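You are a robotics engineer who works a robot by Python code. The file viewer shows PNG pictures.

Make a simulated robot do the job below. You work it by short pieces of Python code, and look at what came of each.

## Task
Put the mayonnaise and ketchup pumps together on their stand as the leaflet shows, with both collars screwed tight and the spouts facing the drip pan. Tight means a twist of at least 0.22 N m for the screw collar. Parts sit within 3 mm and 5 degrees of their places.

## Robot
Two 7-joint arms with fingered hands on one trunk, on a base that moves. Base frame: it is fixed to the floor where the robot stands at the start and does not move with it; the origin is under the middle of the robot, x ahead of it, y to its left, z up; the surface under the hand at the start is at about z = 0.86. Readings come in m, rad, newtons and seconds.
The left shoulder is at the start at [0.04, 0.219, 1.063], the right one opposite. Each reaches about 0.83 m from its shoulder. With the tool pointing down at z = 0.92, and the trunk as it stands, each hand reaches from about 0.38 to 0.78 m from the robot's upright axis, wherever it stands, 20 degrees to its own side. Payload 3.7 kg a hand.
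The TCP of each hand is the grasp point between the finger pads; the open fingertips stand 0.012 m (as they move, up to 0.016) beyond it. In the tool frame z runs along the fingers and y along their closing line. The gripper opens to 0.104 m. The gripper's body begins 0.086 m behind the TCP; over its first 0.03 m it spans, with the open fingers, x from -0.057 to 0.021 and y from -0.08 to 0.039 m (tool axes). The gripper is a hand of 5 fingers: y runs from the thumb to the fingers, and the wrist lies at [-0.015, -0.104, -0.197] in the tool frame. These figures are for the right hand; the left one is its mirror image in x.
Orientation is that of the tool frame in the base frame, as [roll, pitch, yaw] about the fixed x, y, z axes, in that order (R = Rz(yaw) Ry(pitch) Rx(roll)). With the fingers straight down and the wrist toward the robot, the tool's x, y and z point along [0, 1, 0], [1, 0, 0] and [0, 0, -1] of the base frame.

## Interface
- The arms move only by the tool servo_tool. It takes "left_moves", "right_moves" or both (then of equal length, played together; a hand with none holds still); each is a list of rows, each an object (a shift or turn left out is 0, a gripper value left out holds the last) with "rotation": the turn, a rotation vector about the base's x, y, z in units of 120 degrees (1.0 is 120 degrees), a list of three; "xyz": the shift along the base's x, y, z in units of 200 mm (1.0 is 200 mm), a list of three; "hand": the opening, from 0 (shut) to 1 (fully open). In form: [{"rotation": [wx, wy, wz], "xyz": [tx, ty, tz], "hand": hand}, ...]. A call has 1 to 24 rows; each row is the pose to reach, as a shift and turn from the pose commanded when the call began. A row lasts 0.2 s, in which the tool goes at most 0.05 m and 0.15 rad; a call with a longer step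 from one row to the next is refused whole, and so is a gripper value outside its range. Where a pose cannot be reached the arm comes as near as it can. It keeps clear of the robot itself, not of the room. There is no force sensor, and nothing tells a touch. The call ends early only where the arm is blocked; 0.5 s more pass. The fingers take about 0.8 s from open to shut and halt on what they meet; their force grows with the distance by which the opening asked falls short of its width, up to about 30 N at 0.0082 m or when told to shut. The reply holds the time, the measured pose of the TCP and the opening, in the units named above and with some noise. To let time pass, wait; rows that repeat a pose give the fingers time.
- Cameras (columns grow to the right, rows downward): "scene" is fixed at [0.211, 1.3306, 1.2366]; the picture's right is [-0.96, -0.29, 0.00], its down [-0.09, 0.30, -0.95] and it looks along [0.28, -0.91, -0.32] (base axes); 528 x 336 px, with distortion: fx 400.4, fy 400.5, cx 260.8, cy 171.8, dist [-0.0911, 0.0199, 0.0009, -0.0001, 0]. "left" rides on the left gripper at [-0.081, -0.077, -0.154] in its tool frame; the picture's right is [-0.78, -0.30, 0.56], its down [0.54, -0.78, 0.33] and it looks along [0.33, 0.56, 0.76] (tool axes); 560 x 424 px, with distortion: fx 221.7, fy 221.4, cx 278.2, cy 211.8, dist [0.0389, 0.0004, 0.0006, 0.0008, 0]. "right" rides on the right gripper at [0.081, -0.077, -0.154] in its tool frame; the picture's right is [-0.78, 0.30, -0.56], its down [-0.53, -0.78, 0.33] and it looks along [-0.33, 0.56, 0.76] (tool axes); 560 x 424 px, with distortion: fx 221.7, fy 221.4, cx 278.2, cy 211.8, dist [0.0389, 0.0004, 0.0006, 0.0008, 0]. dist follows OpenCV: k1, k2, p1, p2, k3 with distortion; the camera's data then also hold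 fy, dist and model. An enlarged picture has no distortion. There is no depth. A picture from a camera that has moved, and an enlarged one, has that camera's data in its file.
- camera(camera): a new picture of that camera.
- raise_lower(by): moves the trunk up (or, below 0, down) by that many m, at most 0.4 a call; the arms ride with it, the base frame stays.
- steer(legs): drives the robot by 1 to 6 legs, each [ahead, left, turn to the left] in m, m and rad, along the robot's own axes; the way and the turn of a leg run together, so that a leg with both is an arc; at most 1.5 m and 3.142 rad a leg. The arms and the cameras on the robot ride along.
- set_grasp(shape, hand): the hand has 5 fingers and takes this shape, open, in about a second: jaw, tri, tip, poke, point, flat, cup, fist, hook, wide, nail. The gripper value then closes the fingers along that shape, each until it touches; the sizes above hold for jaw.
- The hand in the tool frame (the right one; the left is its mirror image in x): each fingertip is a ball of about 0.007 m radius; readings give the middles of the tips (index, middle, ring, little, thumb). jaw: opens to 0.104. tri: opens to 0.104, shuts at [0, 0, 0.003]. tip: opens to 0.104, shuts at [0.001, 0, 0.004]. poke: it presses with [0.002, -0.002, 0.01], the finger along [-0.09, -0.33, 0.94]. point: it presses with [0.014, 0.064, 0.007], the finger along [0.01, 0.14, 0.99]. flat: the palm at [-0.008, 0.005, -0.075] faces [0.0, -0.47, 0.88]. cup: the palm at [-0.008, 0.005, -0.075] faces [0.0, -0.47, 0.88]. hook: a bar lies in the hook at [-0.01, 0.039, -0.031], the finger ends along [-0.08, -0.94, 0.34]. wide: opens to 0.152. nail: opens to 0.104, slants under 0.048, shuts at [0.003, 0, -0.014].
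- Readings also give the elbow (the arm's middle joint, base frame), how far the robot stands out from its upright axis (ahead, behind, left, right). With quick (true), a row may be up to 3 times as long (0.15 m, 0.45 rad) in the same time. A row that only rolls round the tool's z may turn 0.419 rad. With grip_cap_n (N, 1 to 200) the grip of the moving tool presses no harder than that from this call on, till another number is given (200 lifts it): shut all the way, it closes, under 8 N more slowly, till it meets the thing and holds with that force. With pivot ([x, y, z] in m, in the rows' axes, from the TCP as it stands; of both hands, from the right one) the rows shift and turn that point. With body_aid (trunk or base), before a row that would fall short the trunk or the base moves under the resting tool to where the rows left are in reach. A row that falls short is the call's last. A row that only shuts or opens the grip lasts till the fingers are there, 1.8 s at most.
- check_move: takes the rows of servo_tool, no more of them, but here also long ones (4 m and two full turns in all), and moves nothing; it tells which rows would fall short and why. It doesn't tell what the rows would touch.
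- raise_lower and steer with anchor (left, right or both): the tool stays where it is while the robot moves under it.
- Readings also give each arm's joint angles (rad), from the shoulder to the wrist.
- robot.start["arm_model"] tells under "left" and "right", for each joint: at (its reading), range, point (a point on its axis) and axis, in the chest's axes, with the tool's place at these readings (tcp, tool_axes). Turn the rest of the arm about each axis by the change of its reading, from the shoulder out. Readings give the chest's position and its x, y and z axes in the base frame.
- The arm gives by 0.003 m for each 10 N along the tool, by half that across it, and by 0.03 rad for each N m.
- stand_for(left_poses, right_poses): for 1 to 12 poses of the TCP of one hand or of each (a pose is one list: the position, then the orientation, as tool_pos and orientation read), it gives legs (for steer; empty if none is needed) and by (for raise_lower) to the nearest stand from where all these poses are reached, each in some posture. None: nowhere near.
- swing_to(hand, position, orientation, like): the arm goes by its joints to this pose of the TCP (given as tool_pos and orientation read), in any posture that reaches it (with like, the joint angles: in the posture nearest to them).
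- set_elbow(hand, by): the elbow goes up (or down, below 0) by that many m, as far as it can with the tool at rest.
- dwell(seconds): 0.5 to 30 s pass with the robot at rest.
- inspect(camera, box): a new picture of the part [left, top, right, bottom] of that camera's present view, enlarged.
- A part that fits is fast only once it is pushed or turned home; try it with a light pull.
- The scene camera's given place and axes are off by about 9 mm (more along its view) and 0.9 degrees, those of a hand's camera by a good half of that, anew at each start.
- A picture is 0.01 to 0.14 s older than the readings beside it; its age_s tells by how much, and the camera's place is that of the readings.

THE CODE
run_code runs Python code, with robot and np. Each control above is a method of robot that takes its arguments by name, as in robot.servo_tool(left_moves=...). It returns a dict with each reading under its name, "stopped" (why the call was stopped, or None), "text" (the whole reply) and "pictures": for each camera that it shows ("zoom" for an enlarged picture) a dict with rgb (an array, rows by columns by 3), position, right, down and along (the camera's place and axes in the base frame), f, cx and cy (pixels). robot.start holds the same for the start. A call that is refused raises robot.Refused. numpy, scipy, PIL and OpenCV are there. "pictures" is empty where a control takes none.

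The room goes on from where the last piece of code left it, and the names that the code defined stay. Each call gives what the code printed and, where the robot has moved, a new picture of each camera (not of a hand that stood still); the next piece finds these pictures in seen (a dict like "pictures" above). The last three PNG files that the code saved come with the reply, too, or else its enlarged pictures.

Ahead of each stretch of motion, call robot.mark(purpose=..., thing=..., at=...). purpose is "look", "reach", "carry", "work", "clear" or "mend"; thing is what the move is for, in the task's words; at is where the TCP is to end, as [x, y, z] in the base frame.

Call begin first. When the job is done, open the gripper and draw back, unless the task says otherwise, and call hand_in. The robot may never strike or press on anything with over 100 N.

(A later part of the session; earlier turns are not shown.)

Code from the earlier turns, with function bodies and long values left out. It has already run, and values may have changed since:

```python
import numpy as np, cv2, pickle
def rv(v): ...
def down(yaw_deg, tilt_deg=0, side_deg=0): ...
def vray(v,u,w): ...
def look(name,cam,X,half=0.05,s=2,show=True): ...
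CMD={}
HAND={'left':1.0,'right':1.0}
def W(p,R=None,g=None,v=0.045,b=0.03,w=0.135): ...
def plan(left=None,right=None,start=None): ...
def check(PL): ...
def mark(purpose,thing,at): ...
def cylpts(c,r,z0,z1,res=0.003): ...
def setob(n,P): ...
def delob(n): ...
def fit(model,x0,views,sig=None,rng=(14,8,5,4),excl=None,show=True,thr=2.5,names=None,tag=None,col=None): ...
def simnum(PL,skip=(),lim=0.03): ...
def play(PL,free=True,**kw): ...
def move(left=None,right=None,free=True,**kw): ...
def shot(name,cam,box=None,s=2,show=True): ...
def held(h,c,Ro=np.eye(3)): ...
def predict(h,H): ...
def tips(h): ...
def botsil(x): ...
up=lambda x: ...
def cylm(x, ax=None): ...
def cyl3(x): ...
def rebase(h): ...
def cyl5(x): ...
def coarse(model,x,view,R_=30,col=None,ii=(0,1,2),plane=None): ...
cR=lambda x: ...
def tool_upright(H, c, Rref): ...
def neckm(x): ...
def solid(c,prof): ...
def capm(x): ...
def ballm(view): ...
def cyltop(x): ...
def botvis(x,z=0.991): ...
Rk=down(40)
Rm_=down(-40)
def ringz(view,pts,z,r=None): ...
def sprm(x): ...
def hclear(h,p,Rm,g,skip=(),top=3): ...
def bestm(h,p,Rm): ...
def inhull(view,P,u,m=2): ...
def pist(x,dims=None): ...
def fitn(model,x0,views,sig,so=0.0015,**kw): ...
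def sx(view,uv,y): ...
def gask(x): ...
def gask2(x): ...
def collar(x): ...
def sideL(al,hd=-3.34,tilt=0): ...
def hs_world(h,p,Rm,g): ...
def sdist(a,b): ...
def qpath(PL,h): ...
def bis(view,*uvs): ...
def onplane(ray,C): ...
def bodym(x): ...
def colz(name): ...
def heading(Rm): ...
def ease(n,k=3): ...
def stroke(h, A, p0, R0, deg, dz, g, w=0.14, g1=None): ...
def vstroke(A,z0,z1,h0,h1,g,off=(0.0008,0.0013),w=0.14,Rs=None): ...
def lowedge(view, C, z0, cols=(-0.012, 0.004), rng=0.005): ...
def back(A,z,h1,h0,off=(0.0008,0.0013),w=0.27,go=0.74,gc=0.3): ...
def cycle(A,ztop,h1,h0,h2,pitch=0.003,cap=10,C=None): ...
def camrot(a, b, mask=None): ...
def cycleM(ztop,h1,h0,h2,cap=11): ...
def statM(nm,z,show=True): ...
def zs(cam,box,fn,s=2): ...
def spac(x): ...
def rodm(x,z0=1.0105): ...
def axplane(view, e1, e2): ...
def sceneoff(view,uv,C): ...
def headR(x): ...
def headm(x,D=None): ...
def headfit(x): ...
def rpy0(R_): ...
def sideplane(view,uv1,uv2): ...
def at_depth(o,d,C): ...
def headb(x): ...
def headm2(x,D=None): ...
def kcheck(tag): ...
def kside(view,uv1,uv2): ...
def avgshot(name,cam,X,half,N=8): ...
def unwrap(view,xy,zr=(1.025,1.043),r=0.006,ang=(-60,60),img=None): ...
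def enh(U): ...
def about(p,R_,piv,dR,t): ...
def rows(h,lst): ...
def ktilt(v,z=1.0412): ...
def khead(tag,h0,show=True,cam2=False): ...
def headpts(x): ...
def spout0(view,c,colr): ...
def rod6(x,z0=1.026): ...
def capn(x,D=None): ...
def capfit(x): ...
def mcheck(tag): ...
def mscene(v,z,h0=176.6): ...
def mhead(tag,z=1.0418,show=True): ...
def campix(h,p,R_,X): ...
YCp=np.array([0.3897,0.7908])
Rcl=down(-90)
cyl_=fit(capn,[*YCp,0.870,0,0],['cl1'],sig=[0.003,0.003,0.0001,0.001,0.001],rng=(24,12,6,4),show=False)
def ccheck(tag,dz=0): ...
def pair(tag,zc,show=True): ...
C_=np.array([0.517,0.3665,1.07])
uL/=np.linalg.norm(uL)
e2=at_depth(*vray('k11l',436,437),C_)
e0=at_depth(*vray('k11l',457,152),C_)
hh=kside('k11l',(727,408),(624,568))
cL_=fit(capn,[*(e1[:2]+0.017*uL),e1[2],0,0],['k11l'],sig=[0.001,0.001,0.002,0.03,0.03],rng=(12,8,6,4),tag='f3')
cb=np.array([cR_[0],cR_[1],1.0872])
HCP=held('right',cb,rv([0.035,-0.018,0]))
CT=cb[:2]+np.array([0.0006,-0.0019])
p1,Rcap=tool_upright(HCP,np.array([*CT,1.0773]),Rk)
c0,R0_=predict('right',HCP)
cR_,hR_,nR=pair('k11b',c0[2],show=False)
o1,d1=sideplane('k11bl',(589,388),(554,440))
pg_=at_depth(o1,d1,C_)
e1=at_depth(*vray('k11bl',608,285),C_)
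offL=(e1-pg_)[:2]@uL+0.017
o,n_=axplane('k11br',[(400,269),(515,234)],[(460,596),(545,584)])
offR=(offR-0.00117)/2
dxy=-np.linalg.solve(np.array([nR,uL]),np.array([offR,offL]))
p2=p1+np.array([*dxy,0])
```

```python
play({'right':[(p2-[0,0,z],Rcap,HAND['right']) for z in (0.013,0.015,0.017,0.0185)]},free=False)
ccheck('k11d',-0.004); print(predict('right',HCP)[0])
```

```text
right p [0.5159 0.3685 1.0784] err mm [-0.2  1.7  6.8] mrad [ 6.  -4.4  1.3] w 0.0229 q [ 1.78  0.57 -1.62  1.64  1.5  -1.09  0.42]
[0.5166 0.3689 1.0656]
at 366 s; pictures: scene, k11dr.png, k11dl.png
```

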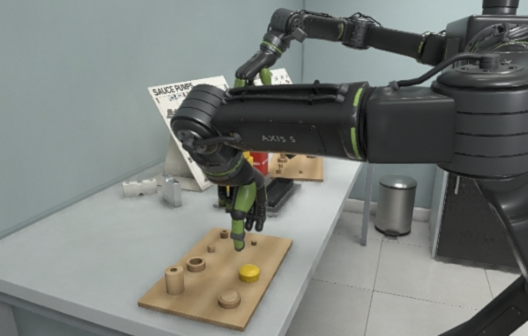

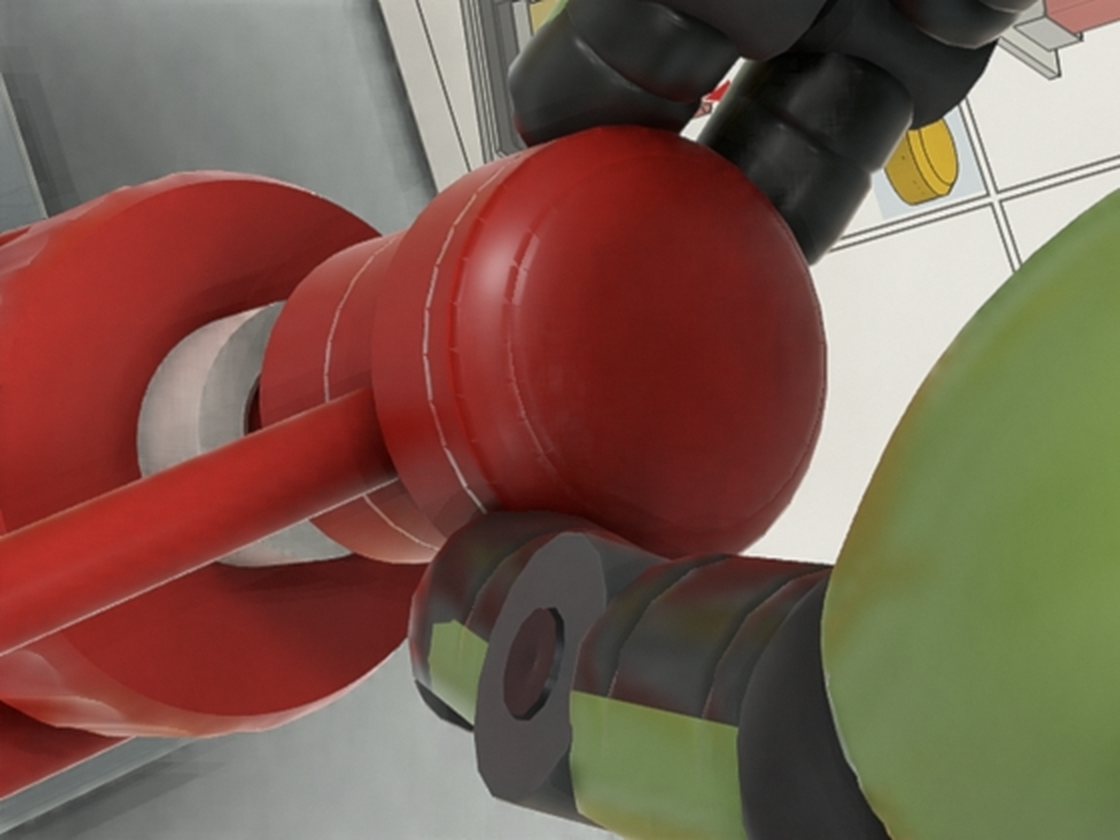

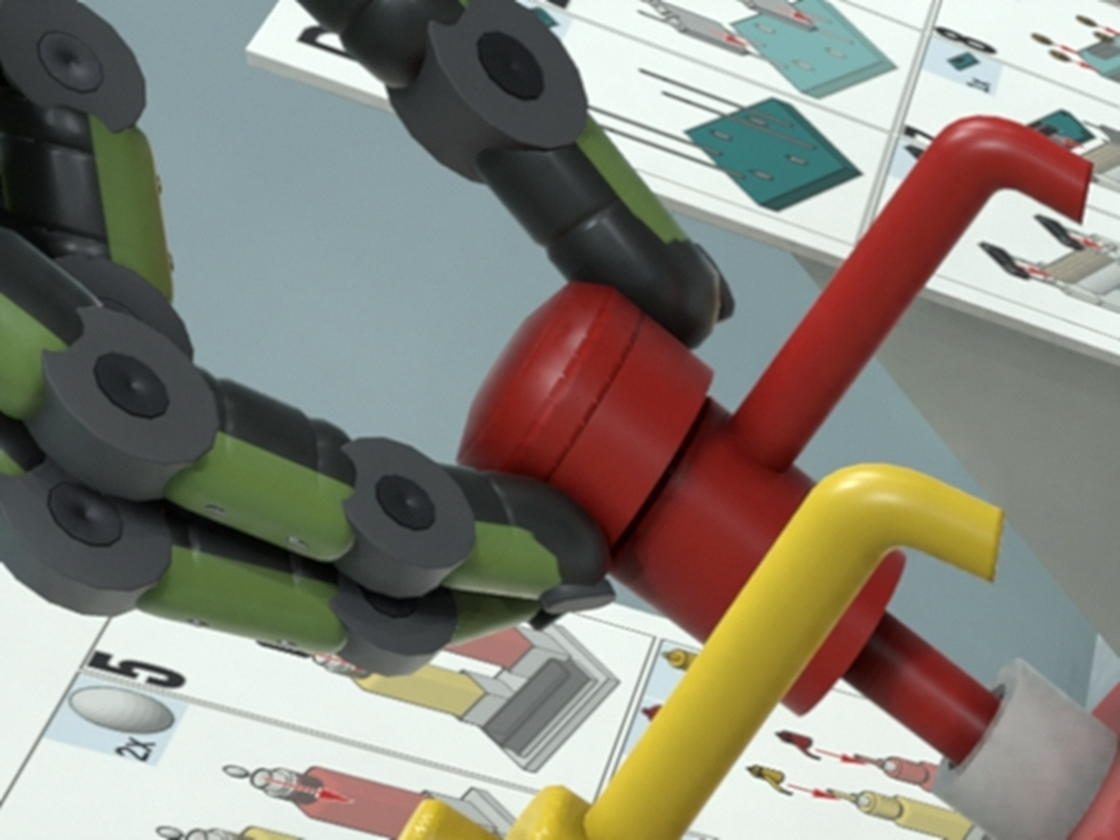

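```python
print('head bottom before',kside('k11dl',(904,556),(800,715)))
pp=np.array([p2[0],p2[1],0]); g_=HAND['right']
mark('work','ketchup cap',[p2[0],p2[1],1.0845])
play({'right':[(pp+[0,0,z],Rcap,g_) for z in (1.076,1.080,1.0825,1.0845)]},free=False)
ccheck('k11e',-0.004); print(predict('right',HCP)[0])
```

```text
head bottom before [0.5158 0.366  1.0402]
right p [0.5153 0.3666 1.0839] err mm [-0.7 -0.2 -0.6] mrad [0.9 1.  3. ] w 0.0227 q [ 1.78  0.57 -1.61  1.64  1.51 -1.12  0.41]
[0.516  0.367  1.0712]
at 368 s; pictures: scene, right, k11er.png, k11el.png
```

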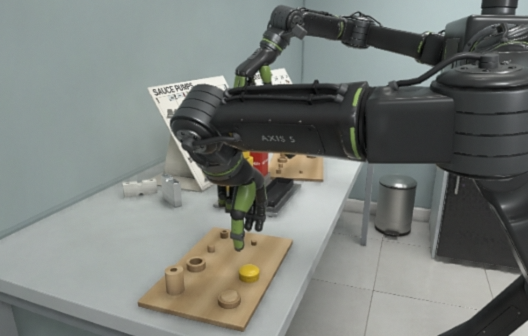

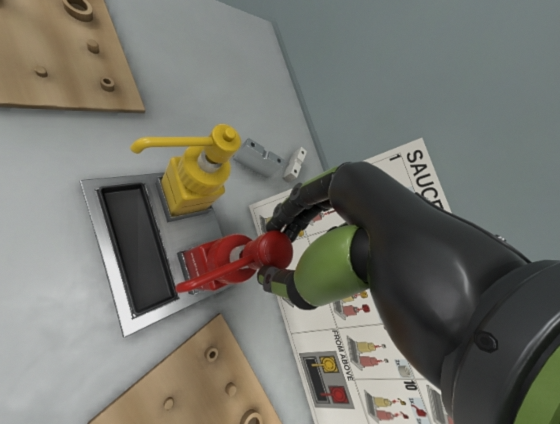

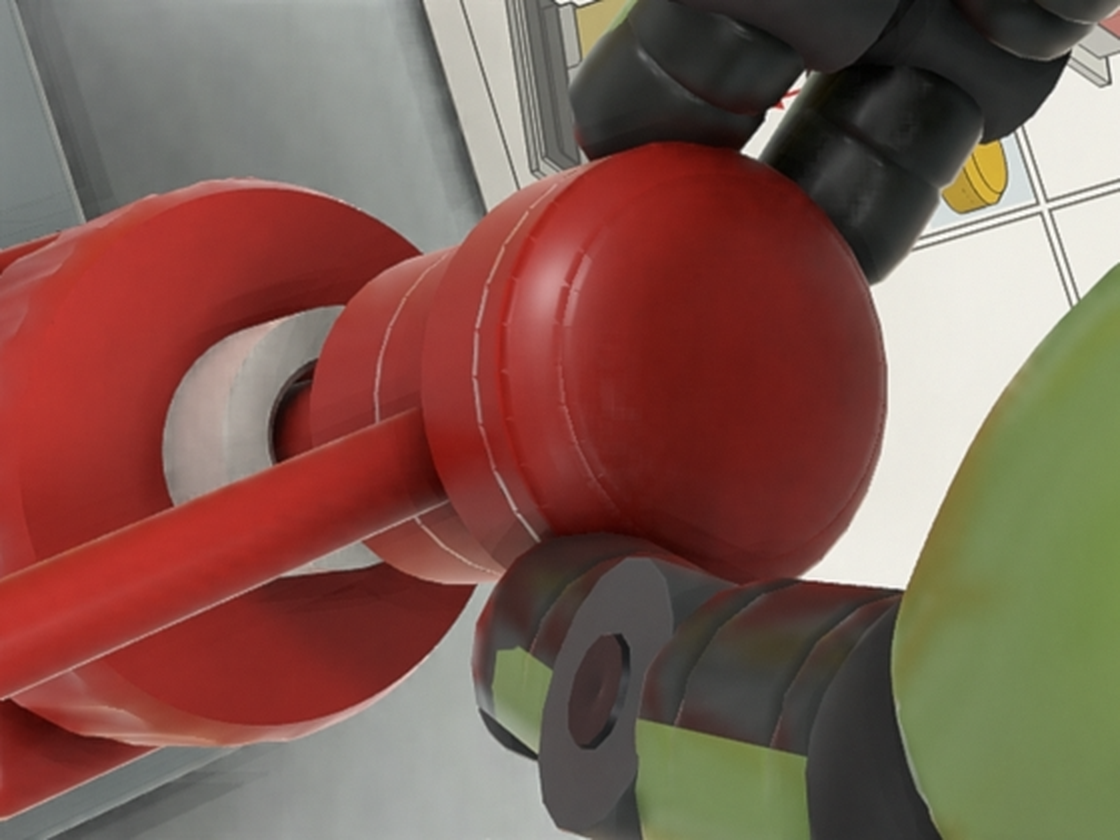

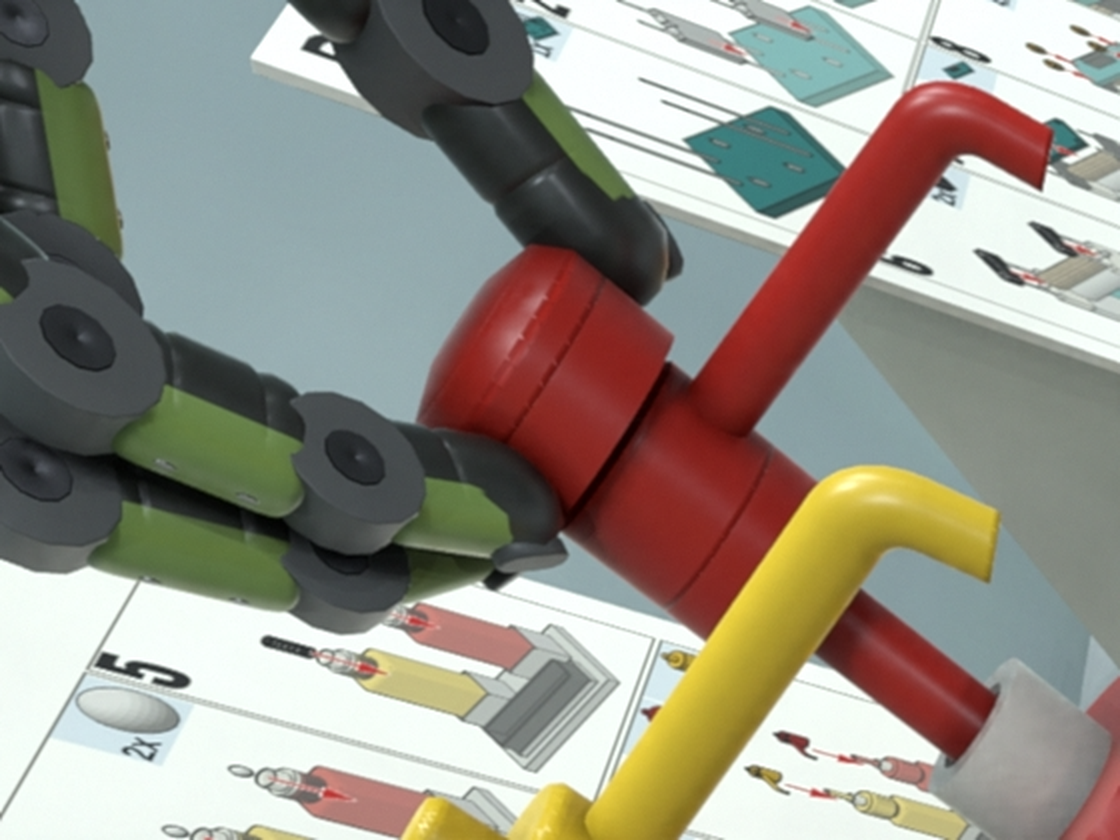

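```python
mark('carry','ketchup cap',[p2[0],p2[1],1.078])
play({'right':[(pp+[0.0003,0,z],Rcap,g_) for z in (1.082,1.0795,1.078)]},free=False)
play({'right':[(pp+[0.0003,0,1.078],Rcap,g_)]},free=False,grip_cap_n=3)
def hnp(x): M=headm(x); return [M[0],M[2]]
def kspout(tag,h0=176.6,show=True):
    look(tag,'right',np.array([0.49,0.367,1.058]),half=0.06,show=False)
    x=fit(hnp,[0.516,0.367,1.042,0.003,0.012,np.radians(h0)],[tag],sig=[0.003,0.003,0.0003,0.006,0.006,0.1],rng=(20,12,6,4),tag='f1',show=show)
    print('spout %.1f'%np.degrees(x[5])); return x
x=kspout('k11f')
```

```text
right p [0.5165 0.367  1.0793] err mm [0.2 0.2 1.3] mrad [-0.5  0.6  3.2] w 0.0227 q [ 1.78  0.57 -1.62  1.64  1.5  -1.11  0.41]
right p [0.5169 0.367  1.0794] err mm [0.5 0.2 1.4] mrad [ 0.1 -0.2  3.2] w 0.0232 q [ 1.78  0.58 -1.62  1.64  1.5  -1.11  0.41]
f1 [0.5173 0.3676 1.042  0.0014 0.0071 3.104 ] sd [0.0002 0.0001 0.0003 0.0042 0.0045 0.0015] n [207] inl 0.45
spout 177.8
at 369 s; pictures: scene, right, f1.png
```

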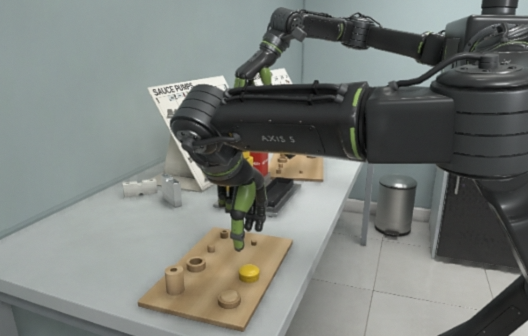

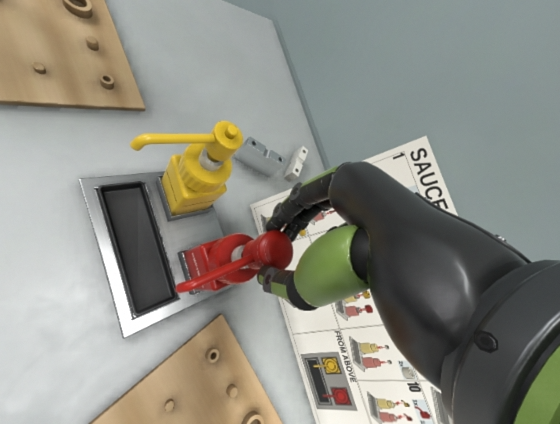

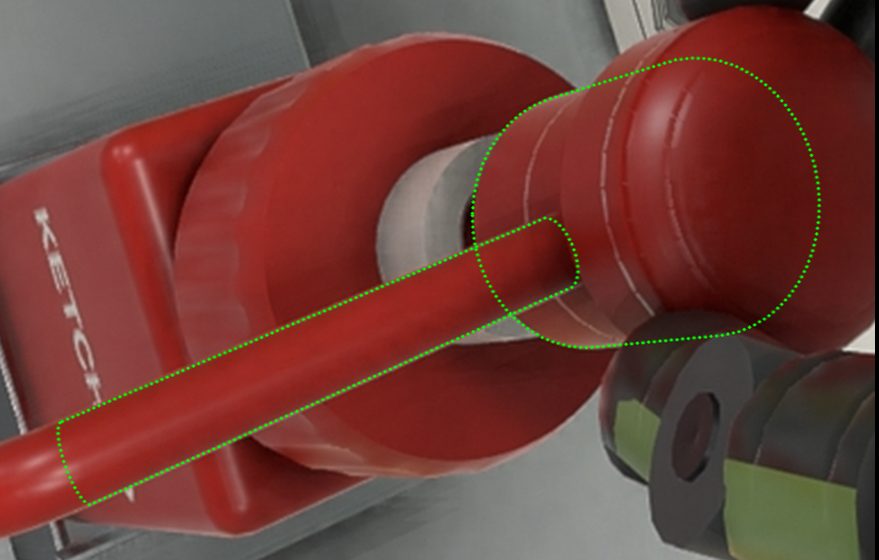

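```python
pc,Rc=CMD['right'][0].copy(),CMD['right'][1].copy()
p_,R_=about(pc,Rc,pc+Rc@HCP[0],rv([0,0,np.radians(-1.0)]),1); p_=p_+[0,0,0.0005]
Lr=[(p_,R_,g_),(p_,R_,g_)]+[(p_,R_,g) for g in (0.20,0.24,0.29,0.5)]
gcl=np.array([cyl_[0]+0.0003,cyl_[1]+0.0003,0.8830])-Rcl@np.array([-0.0003,-0.0005,0])-np.array([0.0008,0.0003,0])
PLl=plan(left=[W(gcl+[0,0,0.025],Rcl,0.5,v=0.025,b=0.01),W(gcl,Rcl,0.5,v=0.012)])['left']; print(len(PLl))
n_=max(len(Lr),len(PLl))
mark('clear','ketchup cap',(p_+[0,0,0.04]).tolist())
play({'right':[Lr[min(i,len(Lr)-1)] for i in range(n_)],'left':[PLl[min(i,len(PLl)-1)] for i in range(n_)]},free=False)
KH=kspout('k11g')
look('cl2','left',np.array([*YCp,0.88]),half=0.035)
c2l=fit(capn,[cyl_[0],cyl_[1],0.870,0,0],['cl2'],sig=[0.003,0.003,0.0002,0.03,0.03],rng=(16,10,6,4),show=False)
```

```text
5
right p [0.5156 0.3665 1.0788] err mm [-0.7 -0.3  0.3] mrad [1.6 2.5 3.1] w 0.051 q [ 1.78  0.58 -1.62  1.65  1.49 -1.11  0.44]
left p [0.3904 0.7883 0.8832] err mm [ 2.3 -1.1  0.2] mrad [-3.5 -1.8  0.6] w 0.0507 q [ 1.02  1.25 -1.27  1.5   2.08 -1.24 -1.52]
f1 [0.5165 0.3671 1.042  0.0027 0.0086 3.08  ] sd [0.0001 0.0001 0.0003 0.0044 0.0042 0.0016] n [210] inl 0.54
spout 176.5
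fit [ 0.3905  0.7906  0.8703 -0.0064 -0.0084] sd [0.0001 0.0001 0.0001 0.005  0.0052] n [225] inl 1.00
at 372 s; pictures: scene, right, left, f1.png, cl2.png
```

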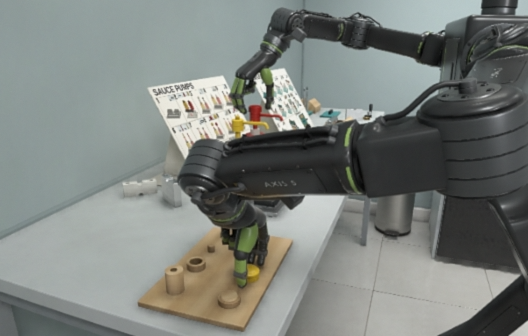

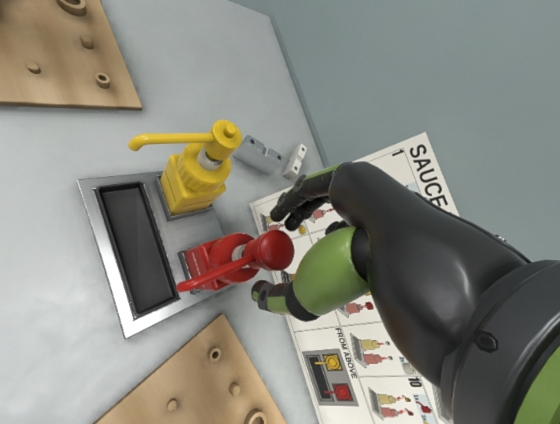

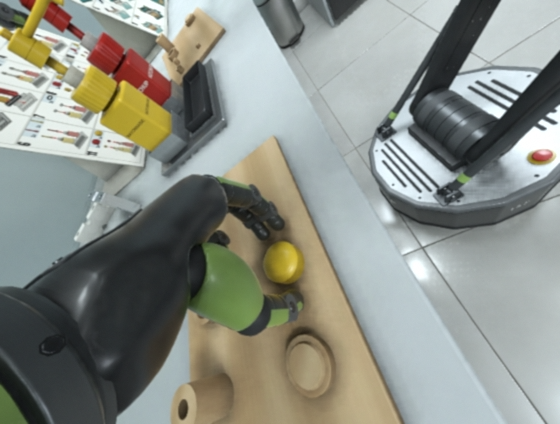

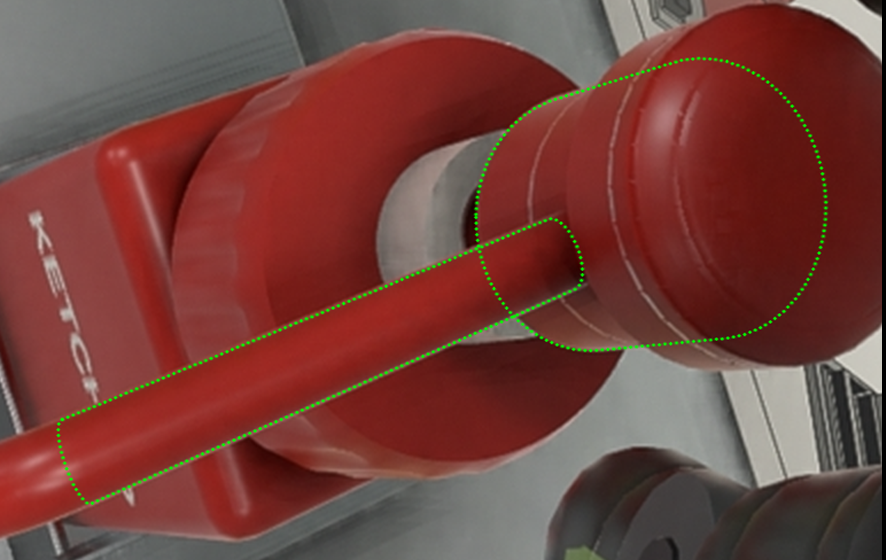

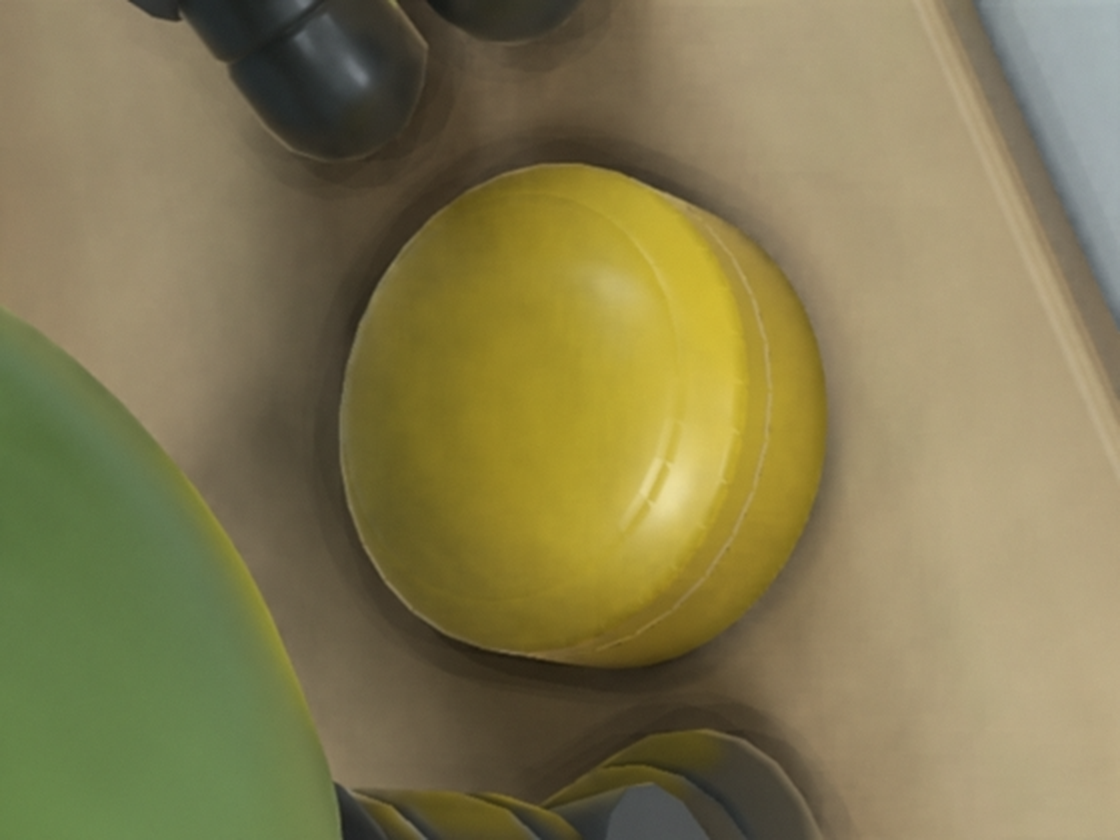

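```python
setob('kcap',cylpts(KH[:2],0.017,1.067,1.085)); delob('ycap')
gcl2=gcl+np.array([-0.0002,0.0013,-0.0004])
mark('reach','mayonnaise cap',gcl2.tolist())
play({'left':[(gcl2,Rcl,0.45),(gcl2,Rcl,0.05)]},free=False,grip_cap_n=15)
look('cl3','left',np.array([*YCp,0.88]),half=0.035,show=False); tips('left')
c3l=fit(capn,c2l,['cl3'],sig=[0.003,0.003,0.0002,0.03,0.03],rng=(20,10,6,4),tag='f2')
for p_,hd in (([0.42,0.20,1.08],75),([0.40,0.18,1.06],80),([0.42,0.18,1.10],60)):
    print(p_,hd,campix('right',np.array(p_),down(hd),[0.521,0.479,1.08]),campix('right',np.array(p_),down(hd),[0.517,0.367,1.08])[0],campix('right',np.array(p_),down(hd),[0.446,0.426,0.88])[0],bestm('right',np.array(p_),down(hd)))
```

```text
left p [0.3881 0.7907 0.8833] err mm [0.1 0.  0.7] mrad [-3.5 -2.1  1.3] w 0.0271 q [ 1.02  1.25 -1.27  1.5   2.09 -1.24 -1.53]
left tips tool [[-0.0094, 0.0197, 0.004], [0.0081, 0.021, 0.0038], [0.0004, -0.0204, 0.0022]]
f2 [ 0.3899  0.7902  0.8707 -0.0054 -0.0261] sd [0.0001 0.0001 0.0002 0.007  0.0061] n [186] inl 0.77
[0.42, 0.2, 1.08] 75 (array([346.,  98.]), array([0.322, 0.147, 1.234])) [347. 150.] [244. 166.] 0.69
[0.4, 0.18, 1.06] 80 (array([375., 100.]), array([0.307, 0.118, 1.214])) [376. 149.] [267. 164.] 0.66
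[0.42, 0.18, 1.1] 60 (array([299.,  63.]), array([0.311, 0.154, 1.254])) [310. 121.] [212. 150.] 0.61
at 373 s; pictures: scene, left, f2.png
```

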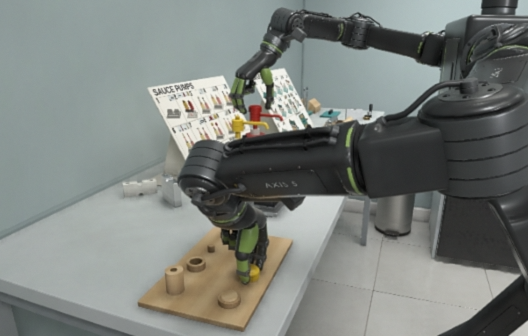

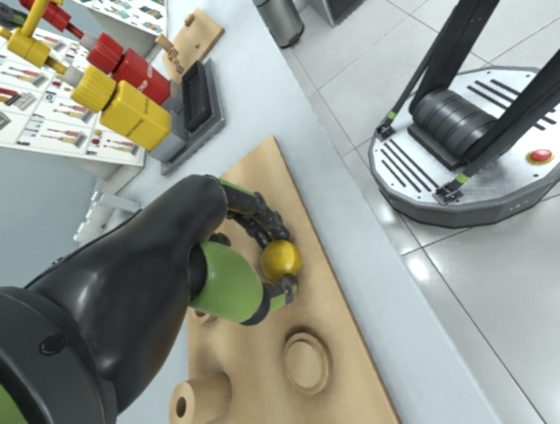

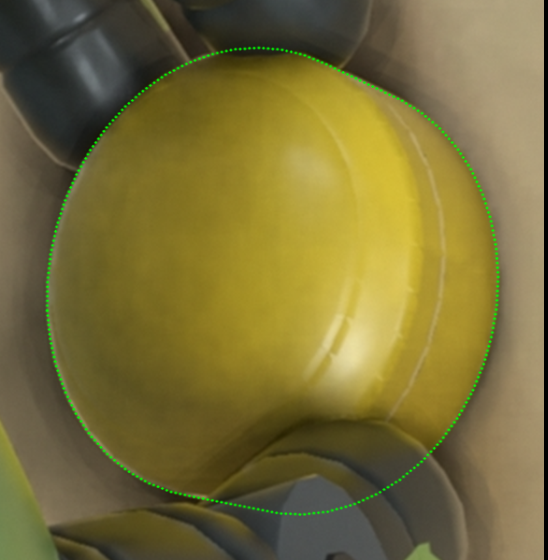

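```python
HCL=held('left',np.array([c3l[0]-0.0003,c3l[1]+0.0003,0.8702]),rv([-0.03,0,0])); print(HCL[0])
MPG=np.array([0.5212,0.4790])
pcl,Rcapl=tool_upright(HCL,np.array([*MPG,1.0870]),Rm_); print(pcl,heading(Rcapl),Rcapl[:,2])
pc,Rc=CMD['right'][0].copy(),CMD['right'][1].copy()
PREST=np.array([0.41,0.18,1.10])
PLr=plan(right=[W(pc+[0,0,0.045],Rc,0.5,v=0.025,b=0.012),W([0.48,0.29,1.125],down(52),0.7,b=0.04),W(PREST,down(68),0.8,v=0.035)])['right']
PLl=plan(left=[W(gcl2+[0,0,0.012],Rcl,v=0.005,b=0.003),W(gcl2+[0,0,0.04],Rcl,v=0.015,b=0.015),W([0.44,0.70,1.09],down(-62),v=0.035,b=0.07),W(pcl+[-0.008,0.03,0.012],Rcapl,v=0.035,b=0.02),W(pcl,Rcapl,v=0.018)])['left']
n_=max(len(PLl),len(PLr)); PL={'left':PLl+[PLl[-1]]*(n_-len(PLl)),'right':PLr+[PLr[-1]]*(n_-len(PLr))}
print(len(PLl),len(PLr),[np.round(p,3).tolist() for p,_,_ in PLl[-8:]]); check(PL); simnum(PL)
mark('carry','mayonnaise cap',pcl.tolist())
play(PL)
XD=np.array([*MPG,1.08])
def dcheck(tag,dz=0,r=False):
    look(tag+'l','left',XD+[-0.006,0,dz-0.004],half=0.042); look(tag+'s','scene',XD+[0,0,dz],half=0.04)
    if r: look(tag+'r','right',XD+[0,0,dz],half=0.04)
dcheck('m11',r=True); print(predict('left',HCL)[0])
```

```text
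[0.0014 0.0002 0.0131]
[0.5204 0.4778 1.1001] -39.99838853570584 [-0.0189  0.0186 -0.9996]
19 9 [[0.458, 0.651, 1.095], [0.47, 0.62, 1.099], [0.482, 0.588, 1.103], [0.494, 0.557, 1.106], [0.506, 0.526, 1.11], [0.513, 0.504, 1.11], [0.518, 0.488, 1.104], [0.52, 0.478, 1.1]]
19 rows: every row is in reach
left err 0.0000 [ 1.61  0.54 -1.33  1.61  1.38 -1.25  0.39] [0.302 0.792 1.226] {('hand', 'mhead'): (0.013, 18)}
right err 0.0000 [ 1.69  1.23 -1.43  1.88  2.01 -1.24 -0.53] [ 0.15  -0.084  1.228] {('hand', 'khead'): (0.016, 0), ('hand', 'kcap'): (0.008, 0)}
left p [0.5209 0.4775 1.0995] err mm [ 1.3 -0.7 -1.3] mrad [ 1.9 -4.4 -0.3] w 0.027 q [ 1.63  0.54 -1.37  1.61  1.4  -1.22  0.39]
right p [0.4096 0.1796 1.0991] err mm [-1.  -0.9 -2.3] mrad [ 3.2 -0.1 -1. ] w 0.0844 q [ 1.68  1.24 -1.42  1.88  2.   -1.23 -0.53]
[0.5218 0.4787 1.0865]
at 378 s; pictures: scene, right, left, m11l.png, m11s.png, m11r.png
```

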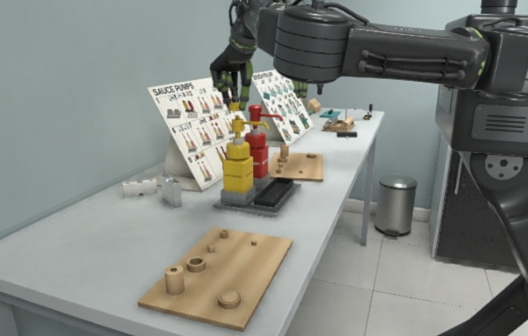

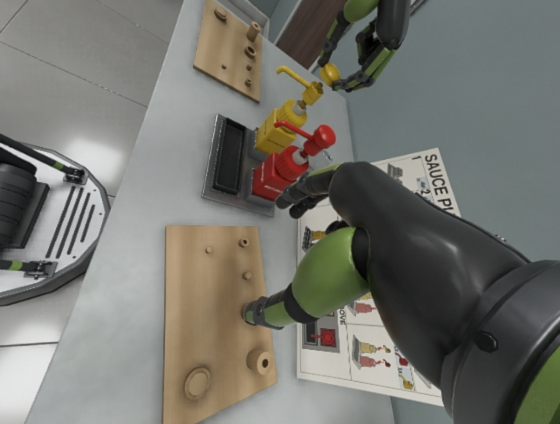

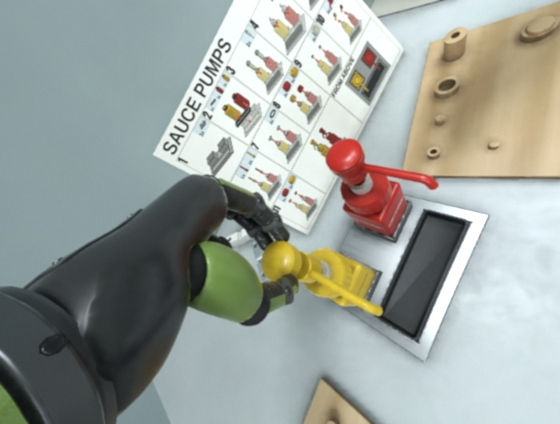

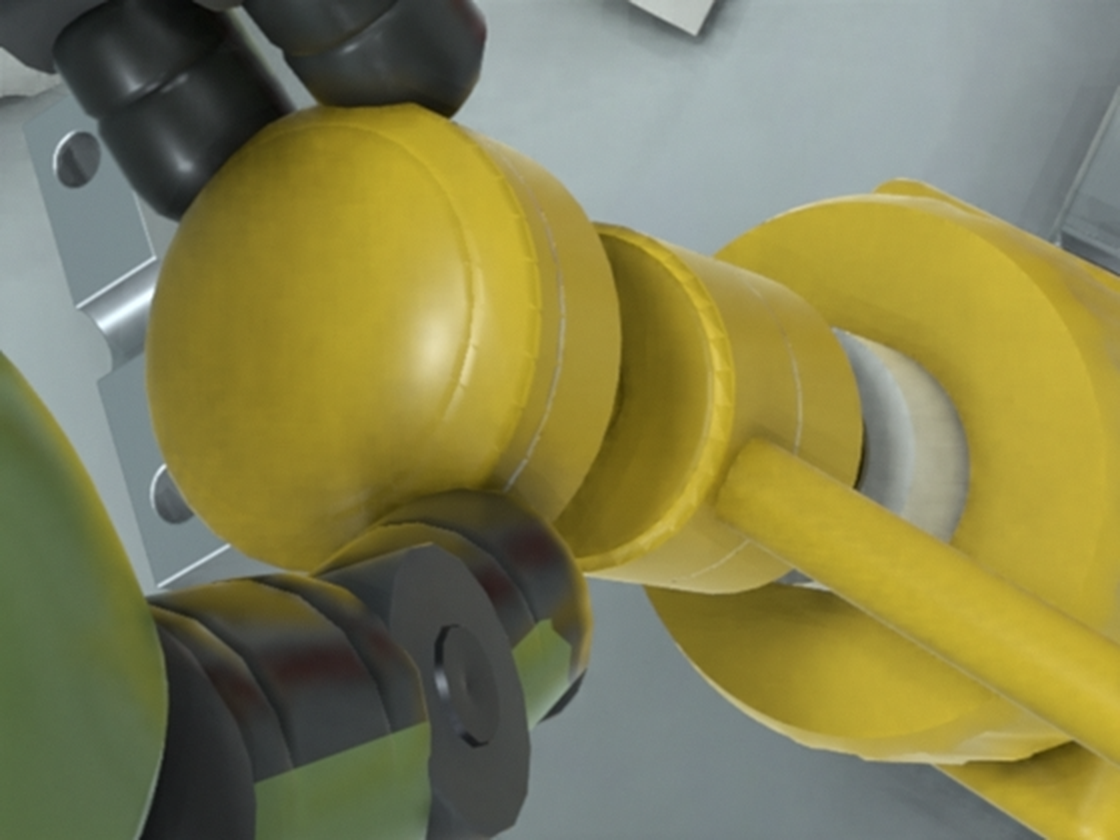

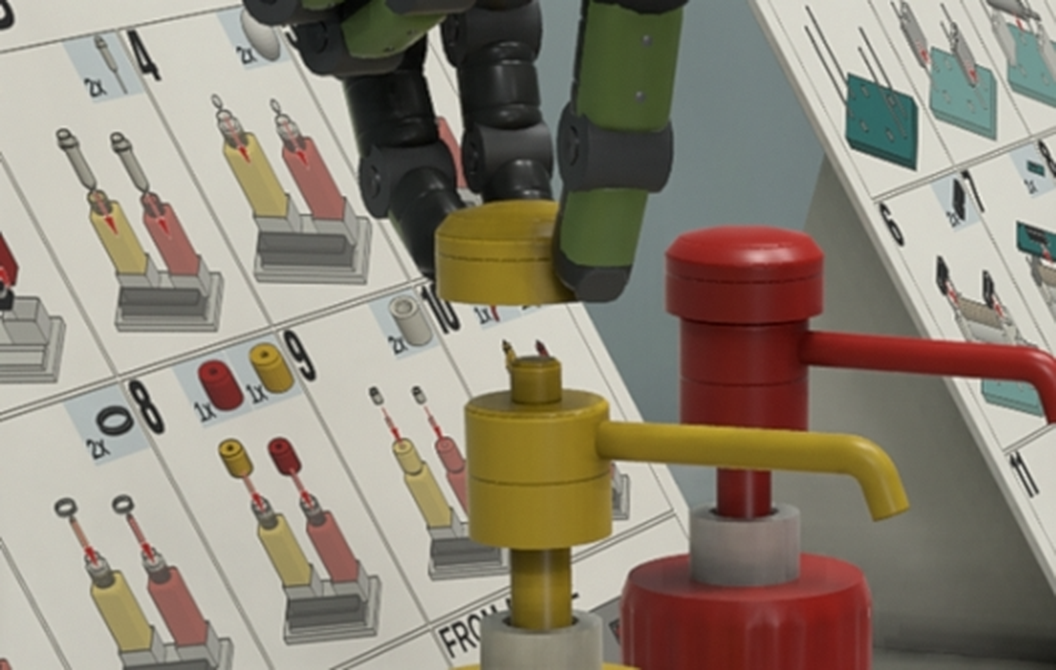

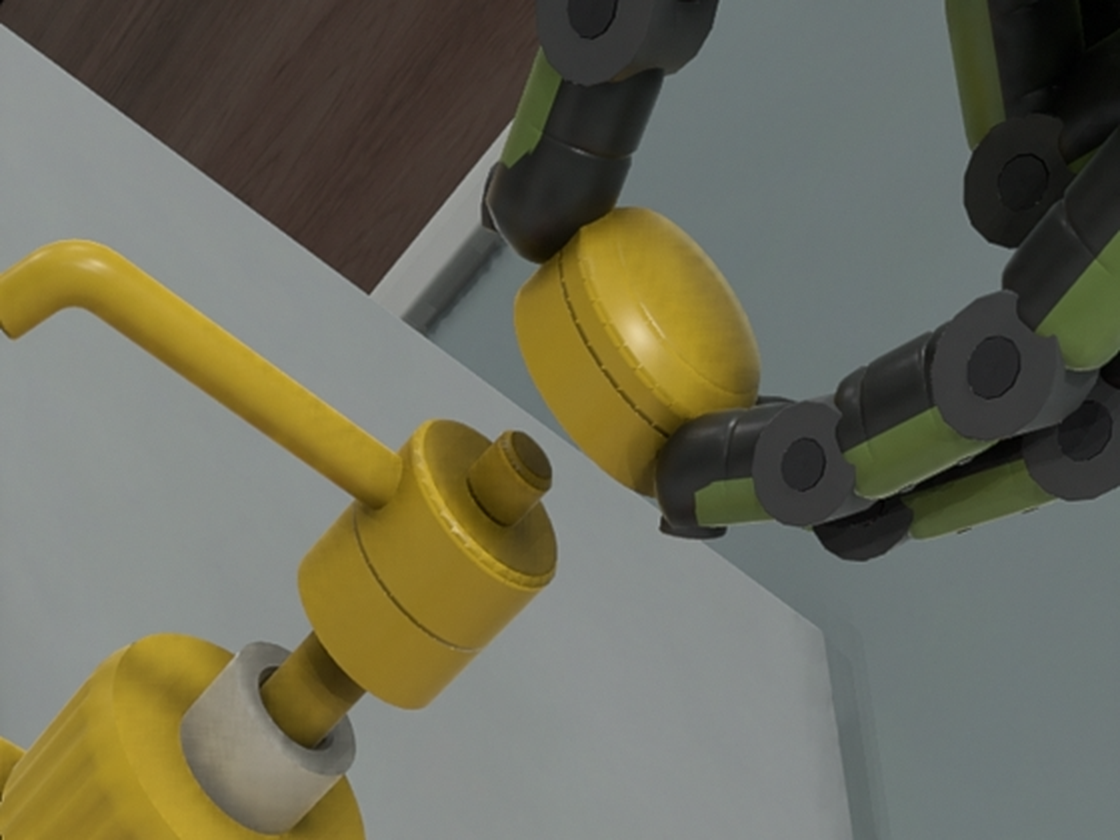

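```python
def lateral(view,C):
    o=np.array(vray(view,500,400)[0]); d=np.array(C)[:2]-o[:2]; d/=np.linalg.norm(d); return np.array([-d[1],d[0]])
def dpair(tag,c0,views='lsr',show=True):
    A_,b_,t_=[],[],[]
    for k in views:
        v=tag+k
        sg={'l':[0.003,0.003,0.0003],'s':[0.003,0.0003,0.003],'r':[0.003,0.0005,0.002]}[k]
        cs_=[c0[0]+(0.0015 if k=='s' else 0),c0[1],c0[2],0,0]
        c=fit(capn,cs_,[v],sig=sg+[0.04,0.04],rng=(20,12,6,4),tag='f'+k,show=show)
        h=fit(hnp if k=='l' else headm,[0.521,0.479,1.0415,0,0.008,np.radians(176.8)],[v],sig=sg+[0.01,0.01,0.02],rng=(20,12,6,4),tag='h'+k,show=False)
        pg=h[:3]+headR(h)@[0,0,0.034]; n=lateral(v,pg)
        A_.append(n); b_.append((c[:2]-pg[:2])@n); t_.append(np.array([c[4],-c[3]])@n)
        print(k,'n',np.round(n,3),'off mm %.2f'%(b_[-1]*1e3),'tilt %.3f'%t_[-1],'gap %.1f'%((c[2]-pg[2])*1e3),'spout %.1f'%np.degrees(h[5]))
    A_=np.array(A_); off=np.linalg.lstsq(A_,np.array(b_),rcond=None)[0]; tl=np.linalg.lstsq(A_,np.array(t_),rcond=None)[0]
    print('offset mm',off*1e3,'res',(A_@off-b_)*1e3,'axis',tl); return off,tl
c0,R0_=predict('left',HCL)
off,tl=dpair('m11',c0)
```

```text
fl [ 0.5221  0.4794  1.0863  0.0319 -0.0034] sd [0.0001 0.     0.0002 0.0064 0.007 ] n [185] inl 0.83
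hl [0.519  0.4787 1.0418 0.0012 0.0144 3.091 ] sd [0.0001 0.0001 0.0003 0.0036 0.0082 0.0023] n [210] inl 0.55
l n [-0.197  0.98 ] off mm 0.18 tilt -0.031 gap 10.6 spout 177.1
fs [0.5234 0.4787 1.0868 0.0462 0.0154] sd [0.0002 0.0003 0.0001 0.0087 0.011 ] n [55] inl 0.80
hs [ 0.521   0.479   1.0407 -0.005   0.0083  3.0779] sd [0.0002 0.0003 0.0001 0.0066 0.0033 0.0141] n [171] inl 0.77
s n [0.936 0.351] off mm 1.80 tilt -0.002 gap 12.0 spout 176.4
fr [ 0.5238  0.4789  1.0875 -0.014   0.0529] sd [0.0003 0.0005 0.0002 0.0055 0.0066] n [100] inl 0.75
hr [ 0.522   0.479   1.0413 -0.0035  0.0102  3.0963] sd [0.0002 0.0004 0.0002 0.0053 0.0036 0.0068] n [252] inl 0.85
r n [-0.846  0.534] off mm -1.33 tilt -0.037 gap 12.1 spout 177.4
offset mm [1.7977 0.4879] res [-0.0577  0.0524  0.0715] axis [ 0.0155 -0.0333]
at 378 s; pictures: fl.png, fs.png, fr.png
```

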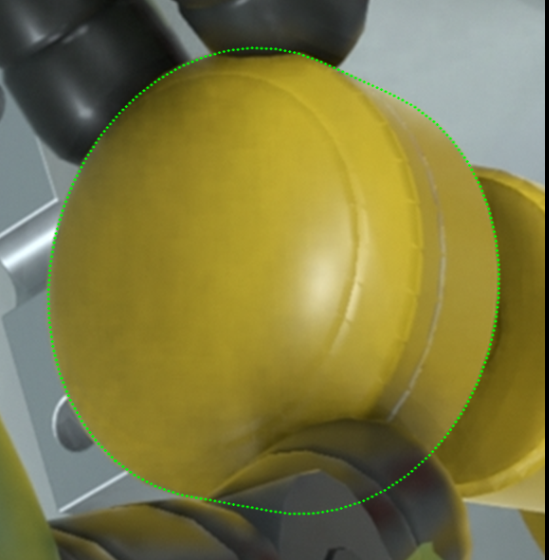

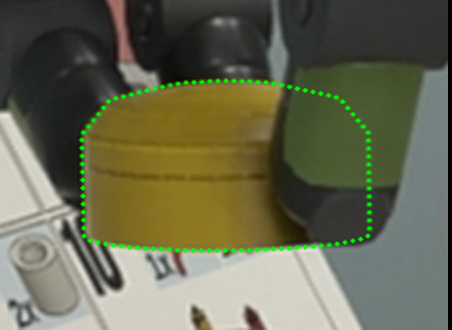

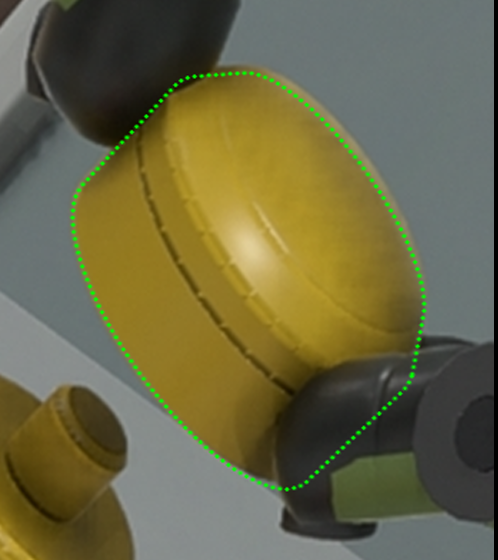

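```python
cb=np.array([c0[0],c0[1],1.0870])
HCL=held('left',cb,rv([-tl[1],tl[0],0]))
DT=cb[:2]-off
p1l,Rcapl=tool_upright(HCL,np.array([*DT,1.0778]),Rm_); print(p1l,Rcapl[:,2])
mark('carry','mayonnaise cap',(p1l-[0,0,0.0108]).tolist())
move(left=[W(p1l,Rcapl,v=0.004)])
dcheck('m11b',-0.004,r=True); c0,R0_=predict('left',HCL); print(c0,DT)
off,tl=dpair('m11b',c0,show=False)
```

```text
[0.5189 0.4774 1.0904] [ 0.     -0.0132 -0.9999]
left p [0.5185 0.4775 1.0905] err mm [-1.1  0.2  0.3] mrad [ 2.  -1.6 -1.8] w 0.027 q [ 1.6   0.57 -1.36  1.66  1.37 -1.18  0.41]
[0.5195 0.4784 1.0779] [0.52   0.4782]
fl [ 0.5196  0.479   1.0776  0.0031 -0.008 ] sd [0.0001 0.     0.0002 0.0061 0.0067] n [186] inl 0.82
hl [0.5203 0.4784 1.0417 0.0122 0.0227 3.0823] sd [0.0001 0.0001 0.0003 0.0041 0.0081 0.0024] n [205] inl 0.46
l n [-0.135  0.991] off mm 1.25 tilt -0.002 gap 2.0 spout 176.6
fs [0.5201 0.4784 1.0775 0.0152 0.0016] sd [0.0002 0.0003 0.0001 0.0091 0.0119] n [54] inl 0.78
hs [ 0.521   0.479   1.0407 -0.0032  0.0082  3.0821] sd [0.0001 0.0003 0.0001 0.0065 0.0033 0.0139] n [174] inl 0.80
s n [0.936 0.351] off mm -1.45 tilt -0.004 gap 2.8 spout 176.6
fr [ 0.5203  0.4786  1.0787 -0.0102  0.0164] sd [0.0003 0.0005 0.0002 0.0054 0.0068] n [101] inl 0.73
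hr [ 0.5224  0.4791  1.0411 -0.0012  0.0091  3.0905] sd [0.0003 0.0004 0.0002 0.0069 0.0039 0.0071] n [229] inl 0.84
r n [-0.845  0.534] off mm 1.71 tilt -0.008 gap 3.6 spout 177.1
offset mm [-1.7075  0.8629] res [-0.1597  0.1533  0.1954] axis [ 0.0015 -0.0053]
at 379 s; pictures: scene, left, m11bl.png, m11bs.png, m11br.png
```

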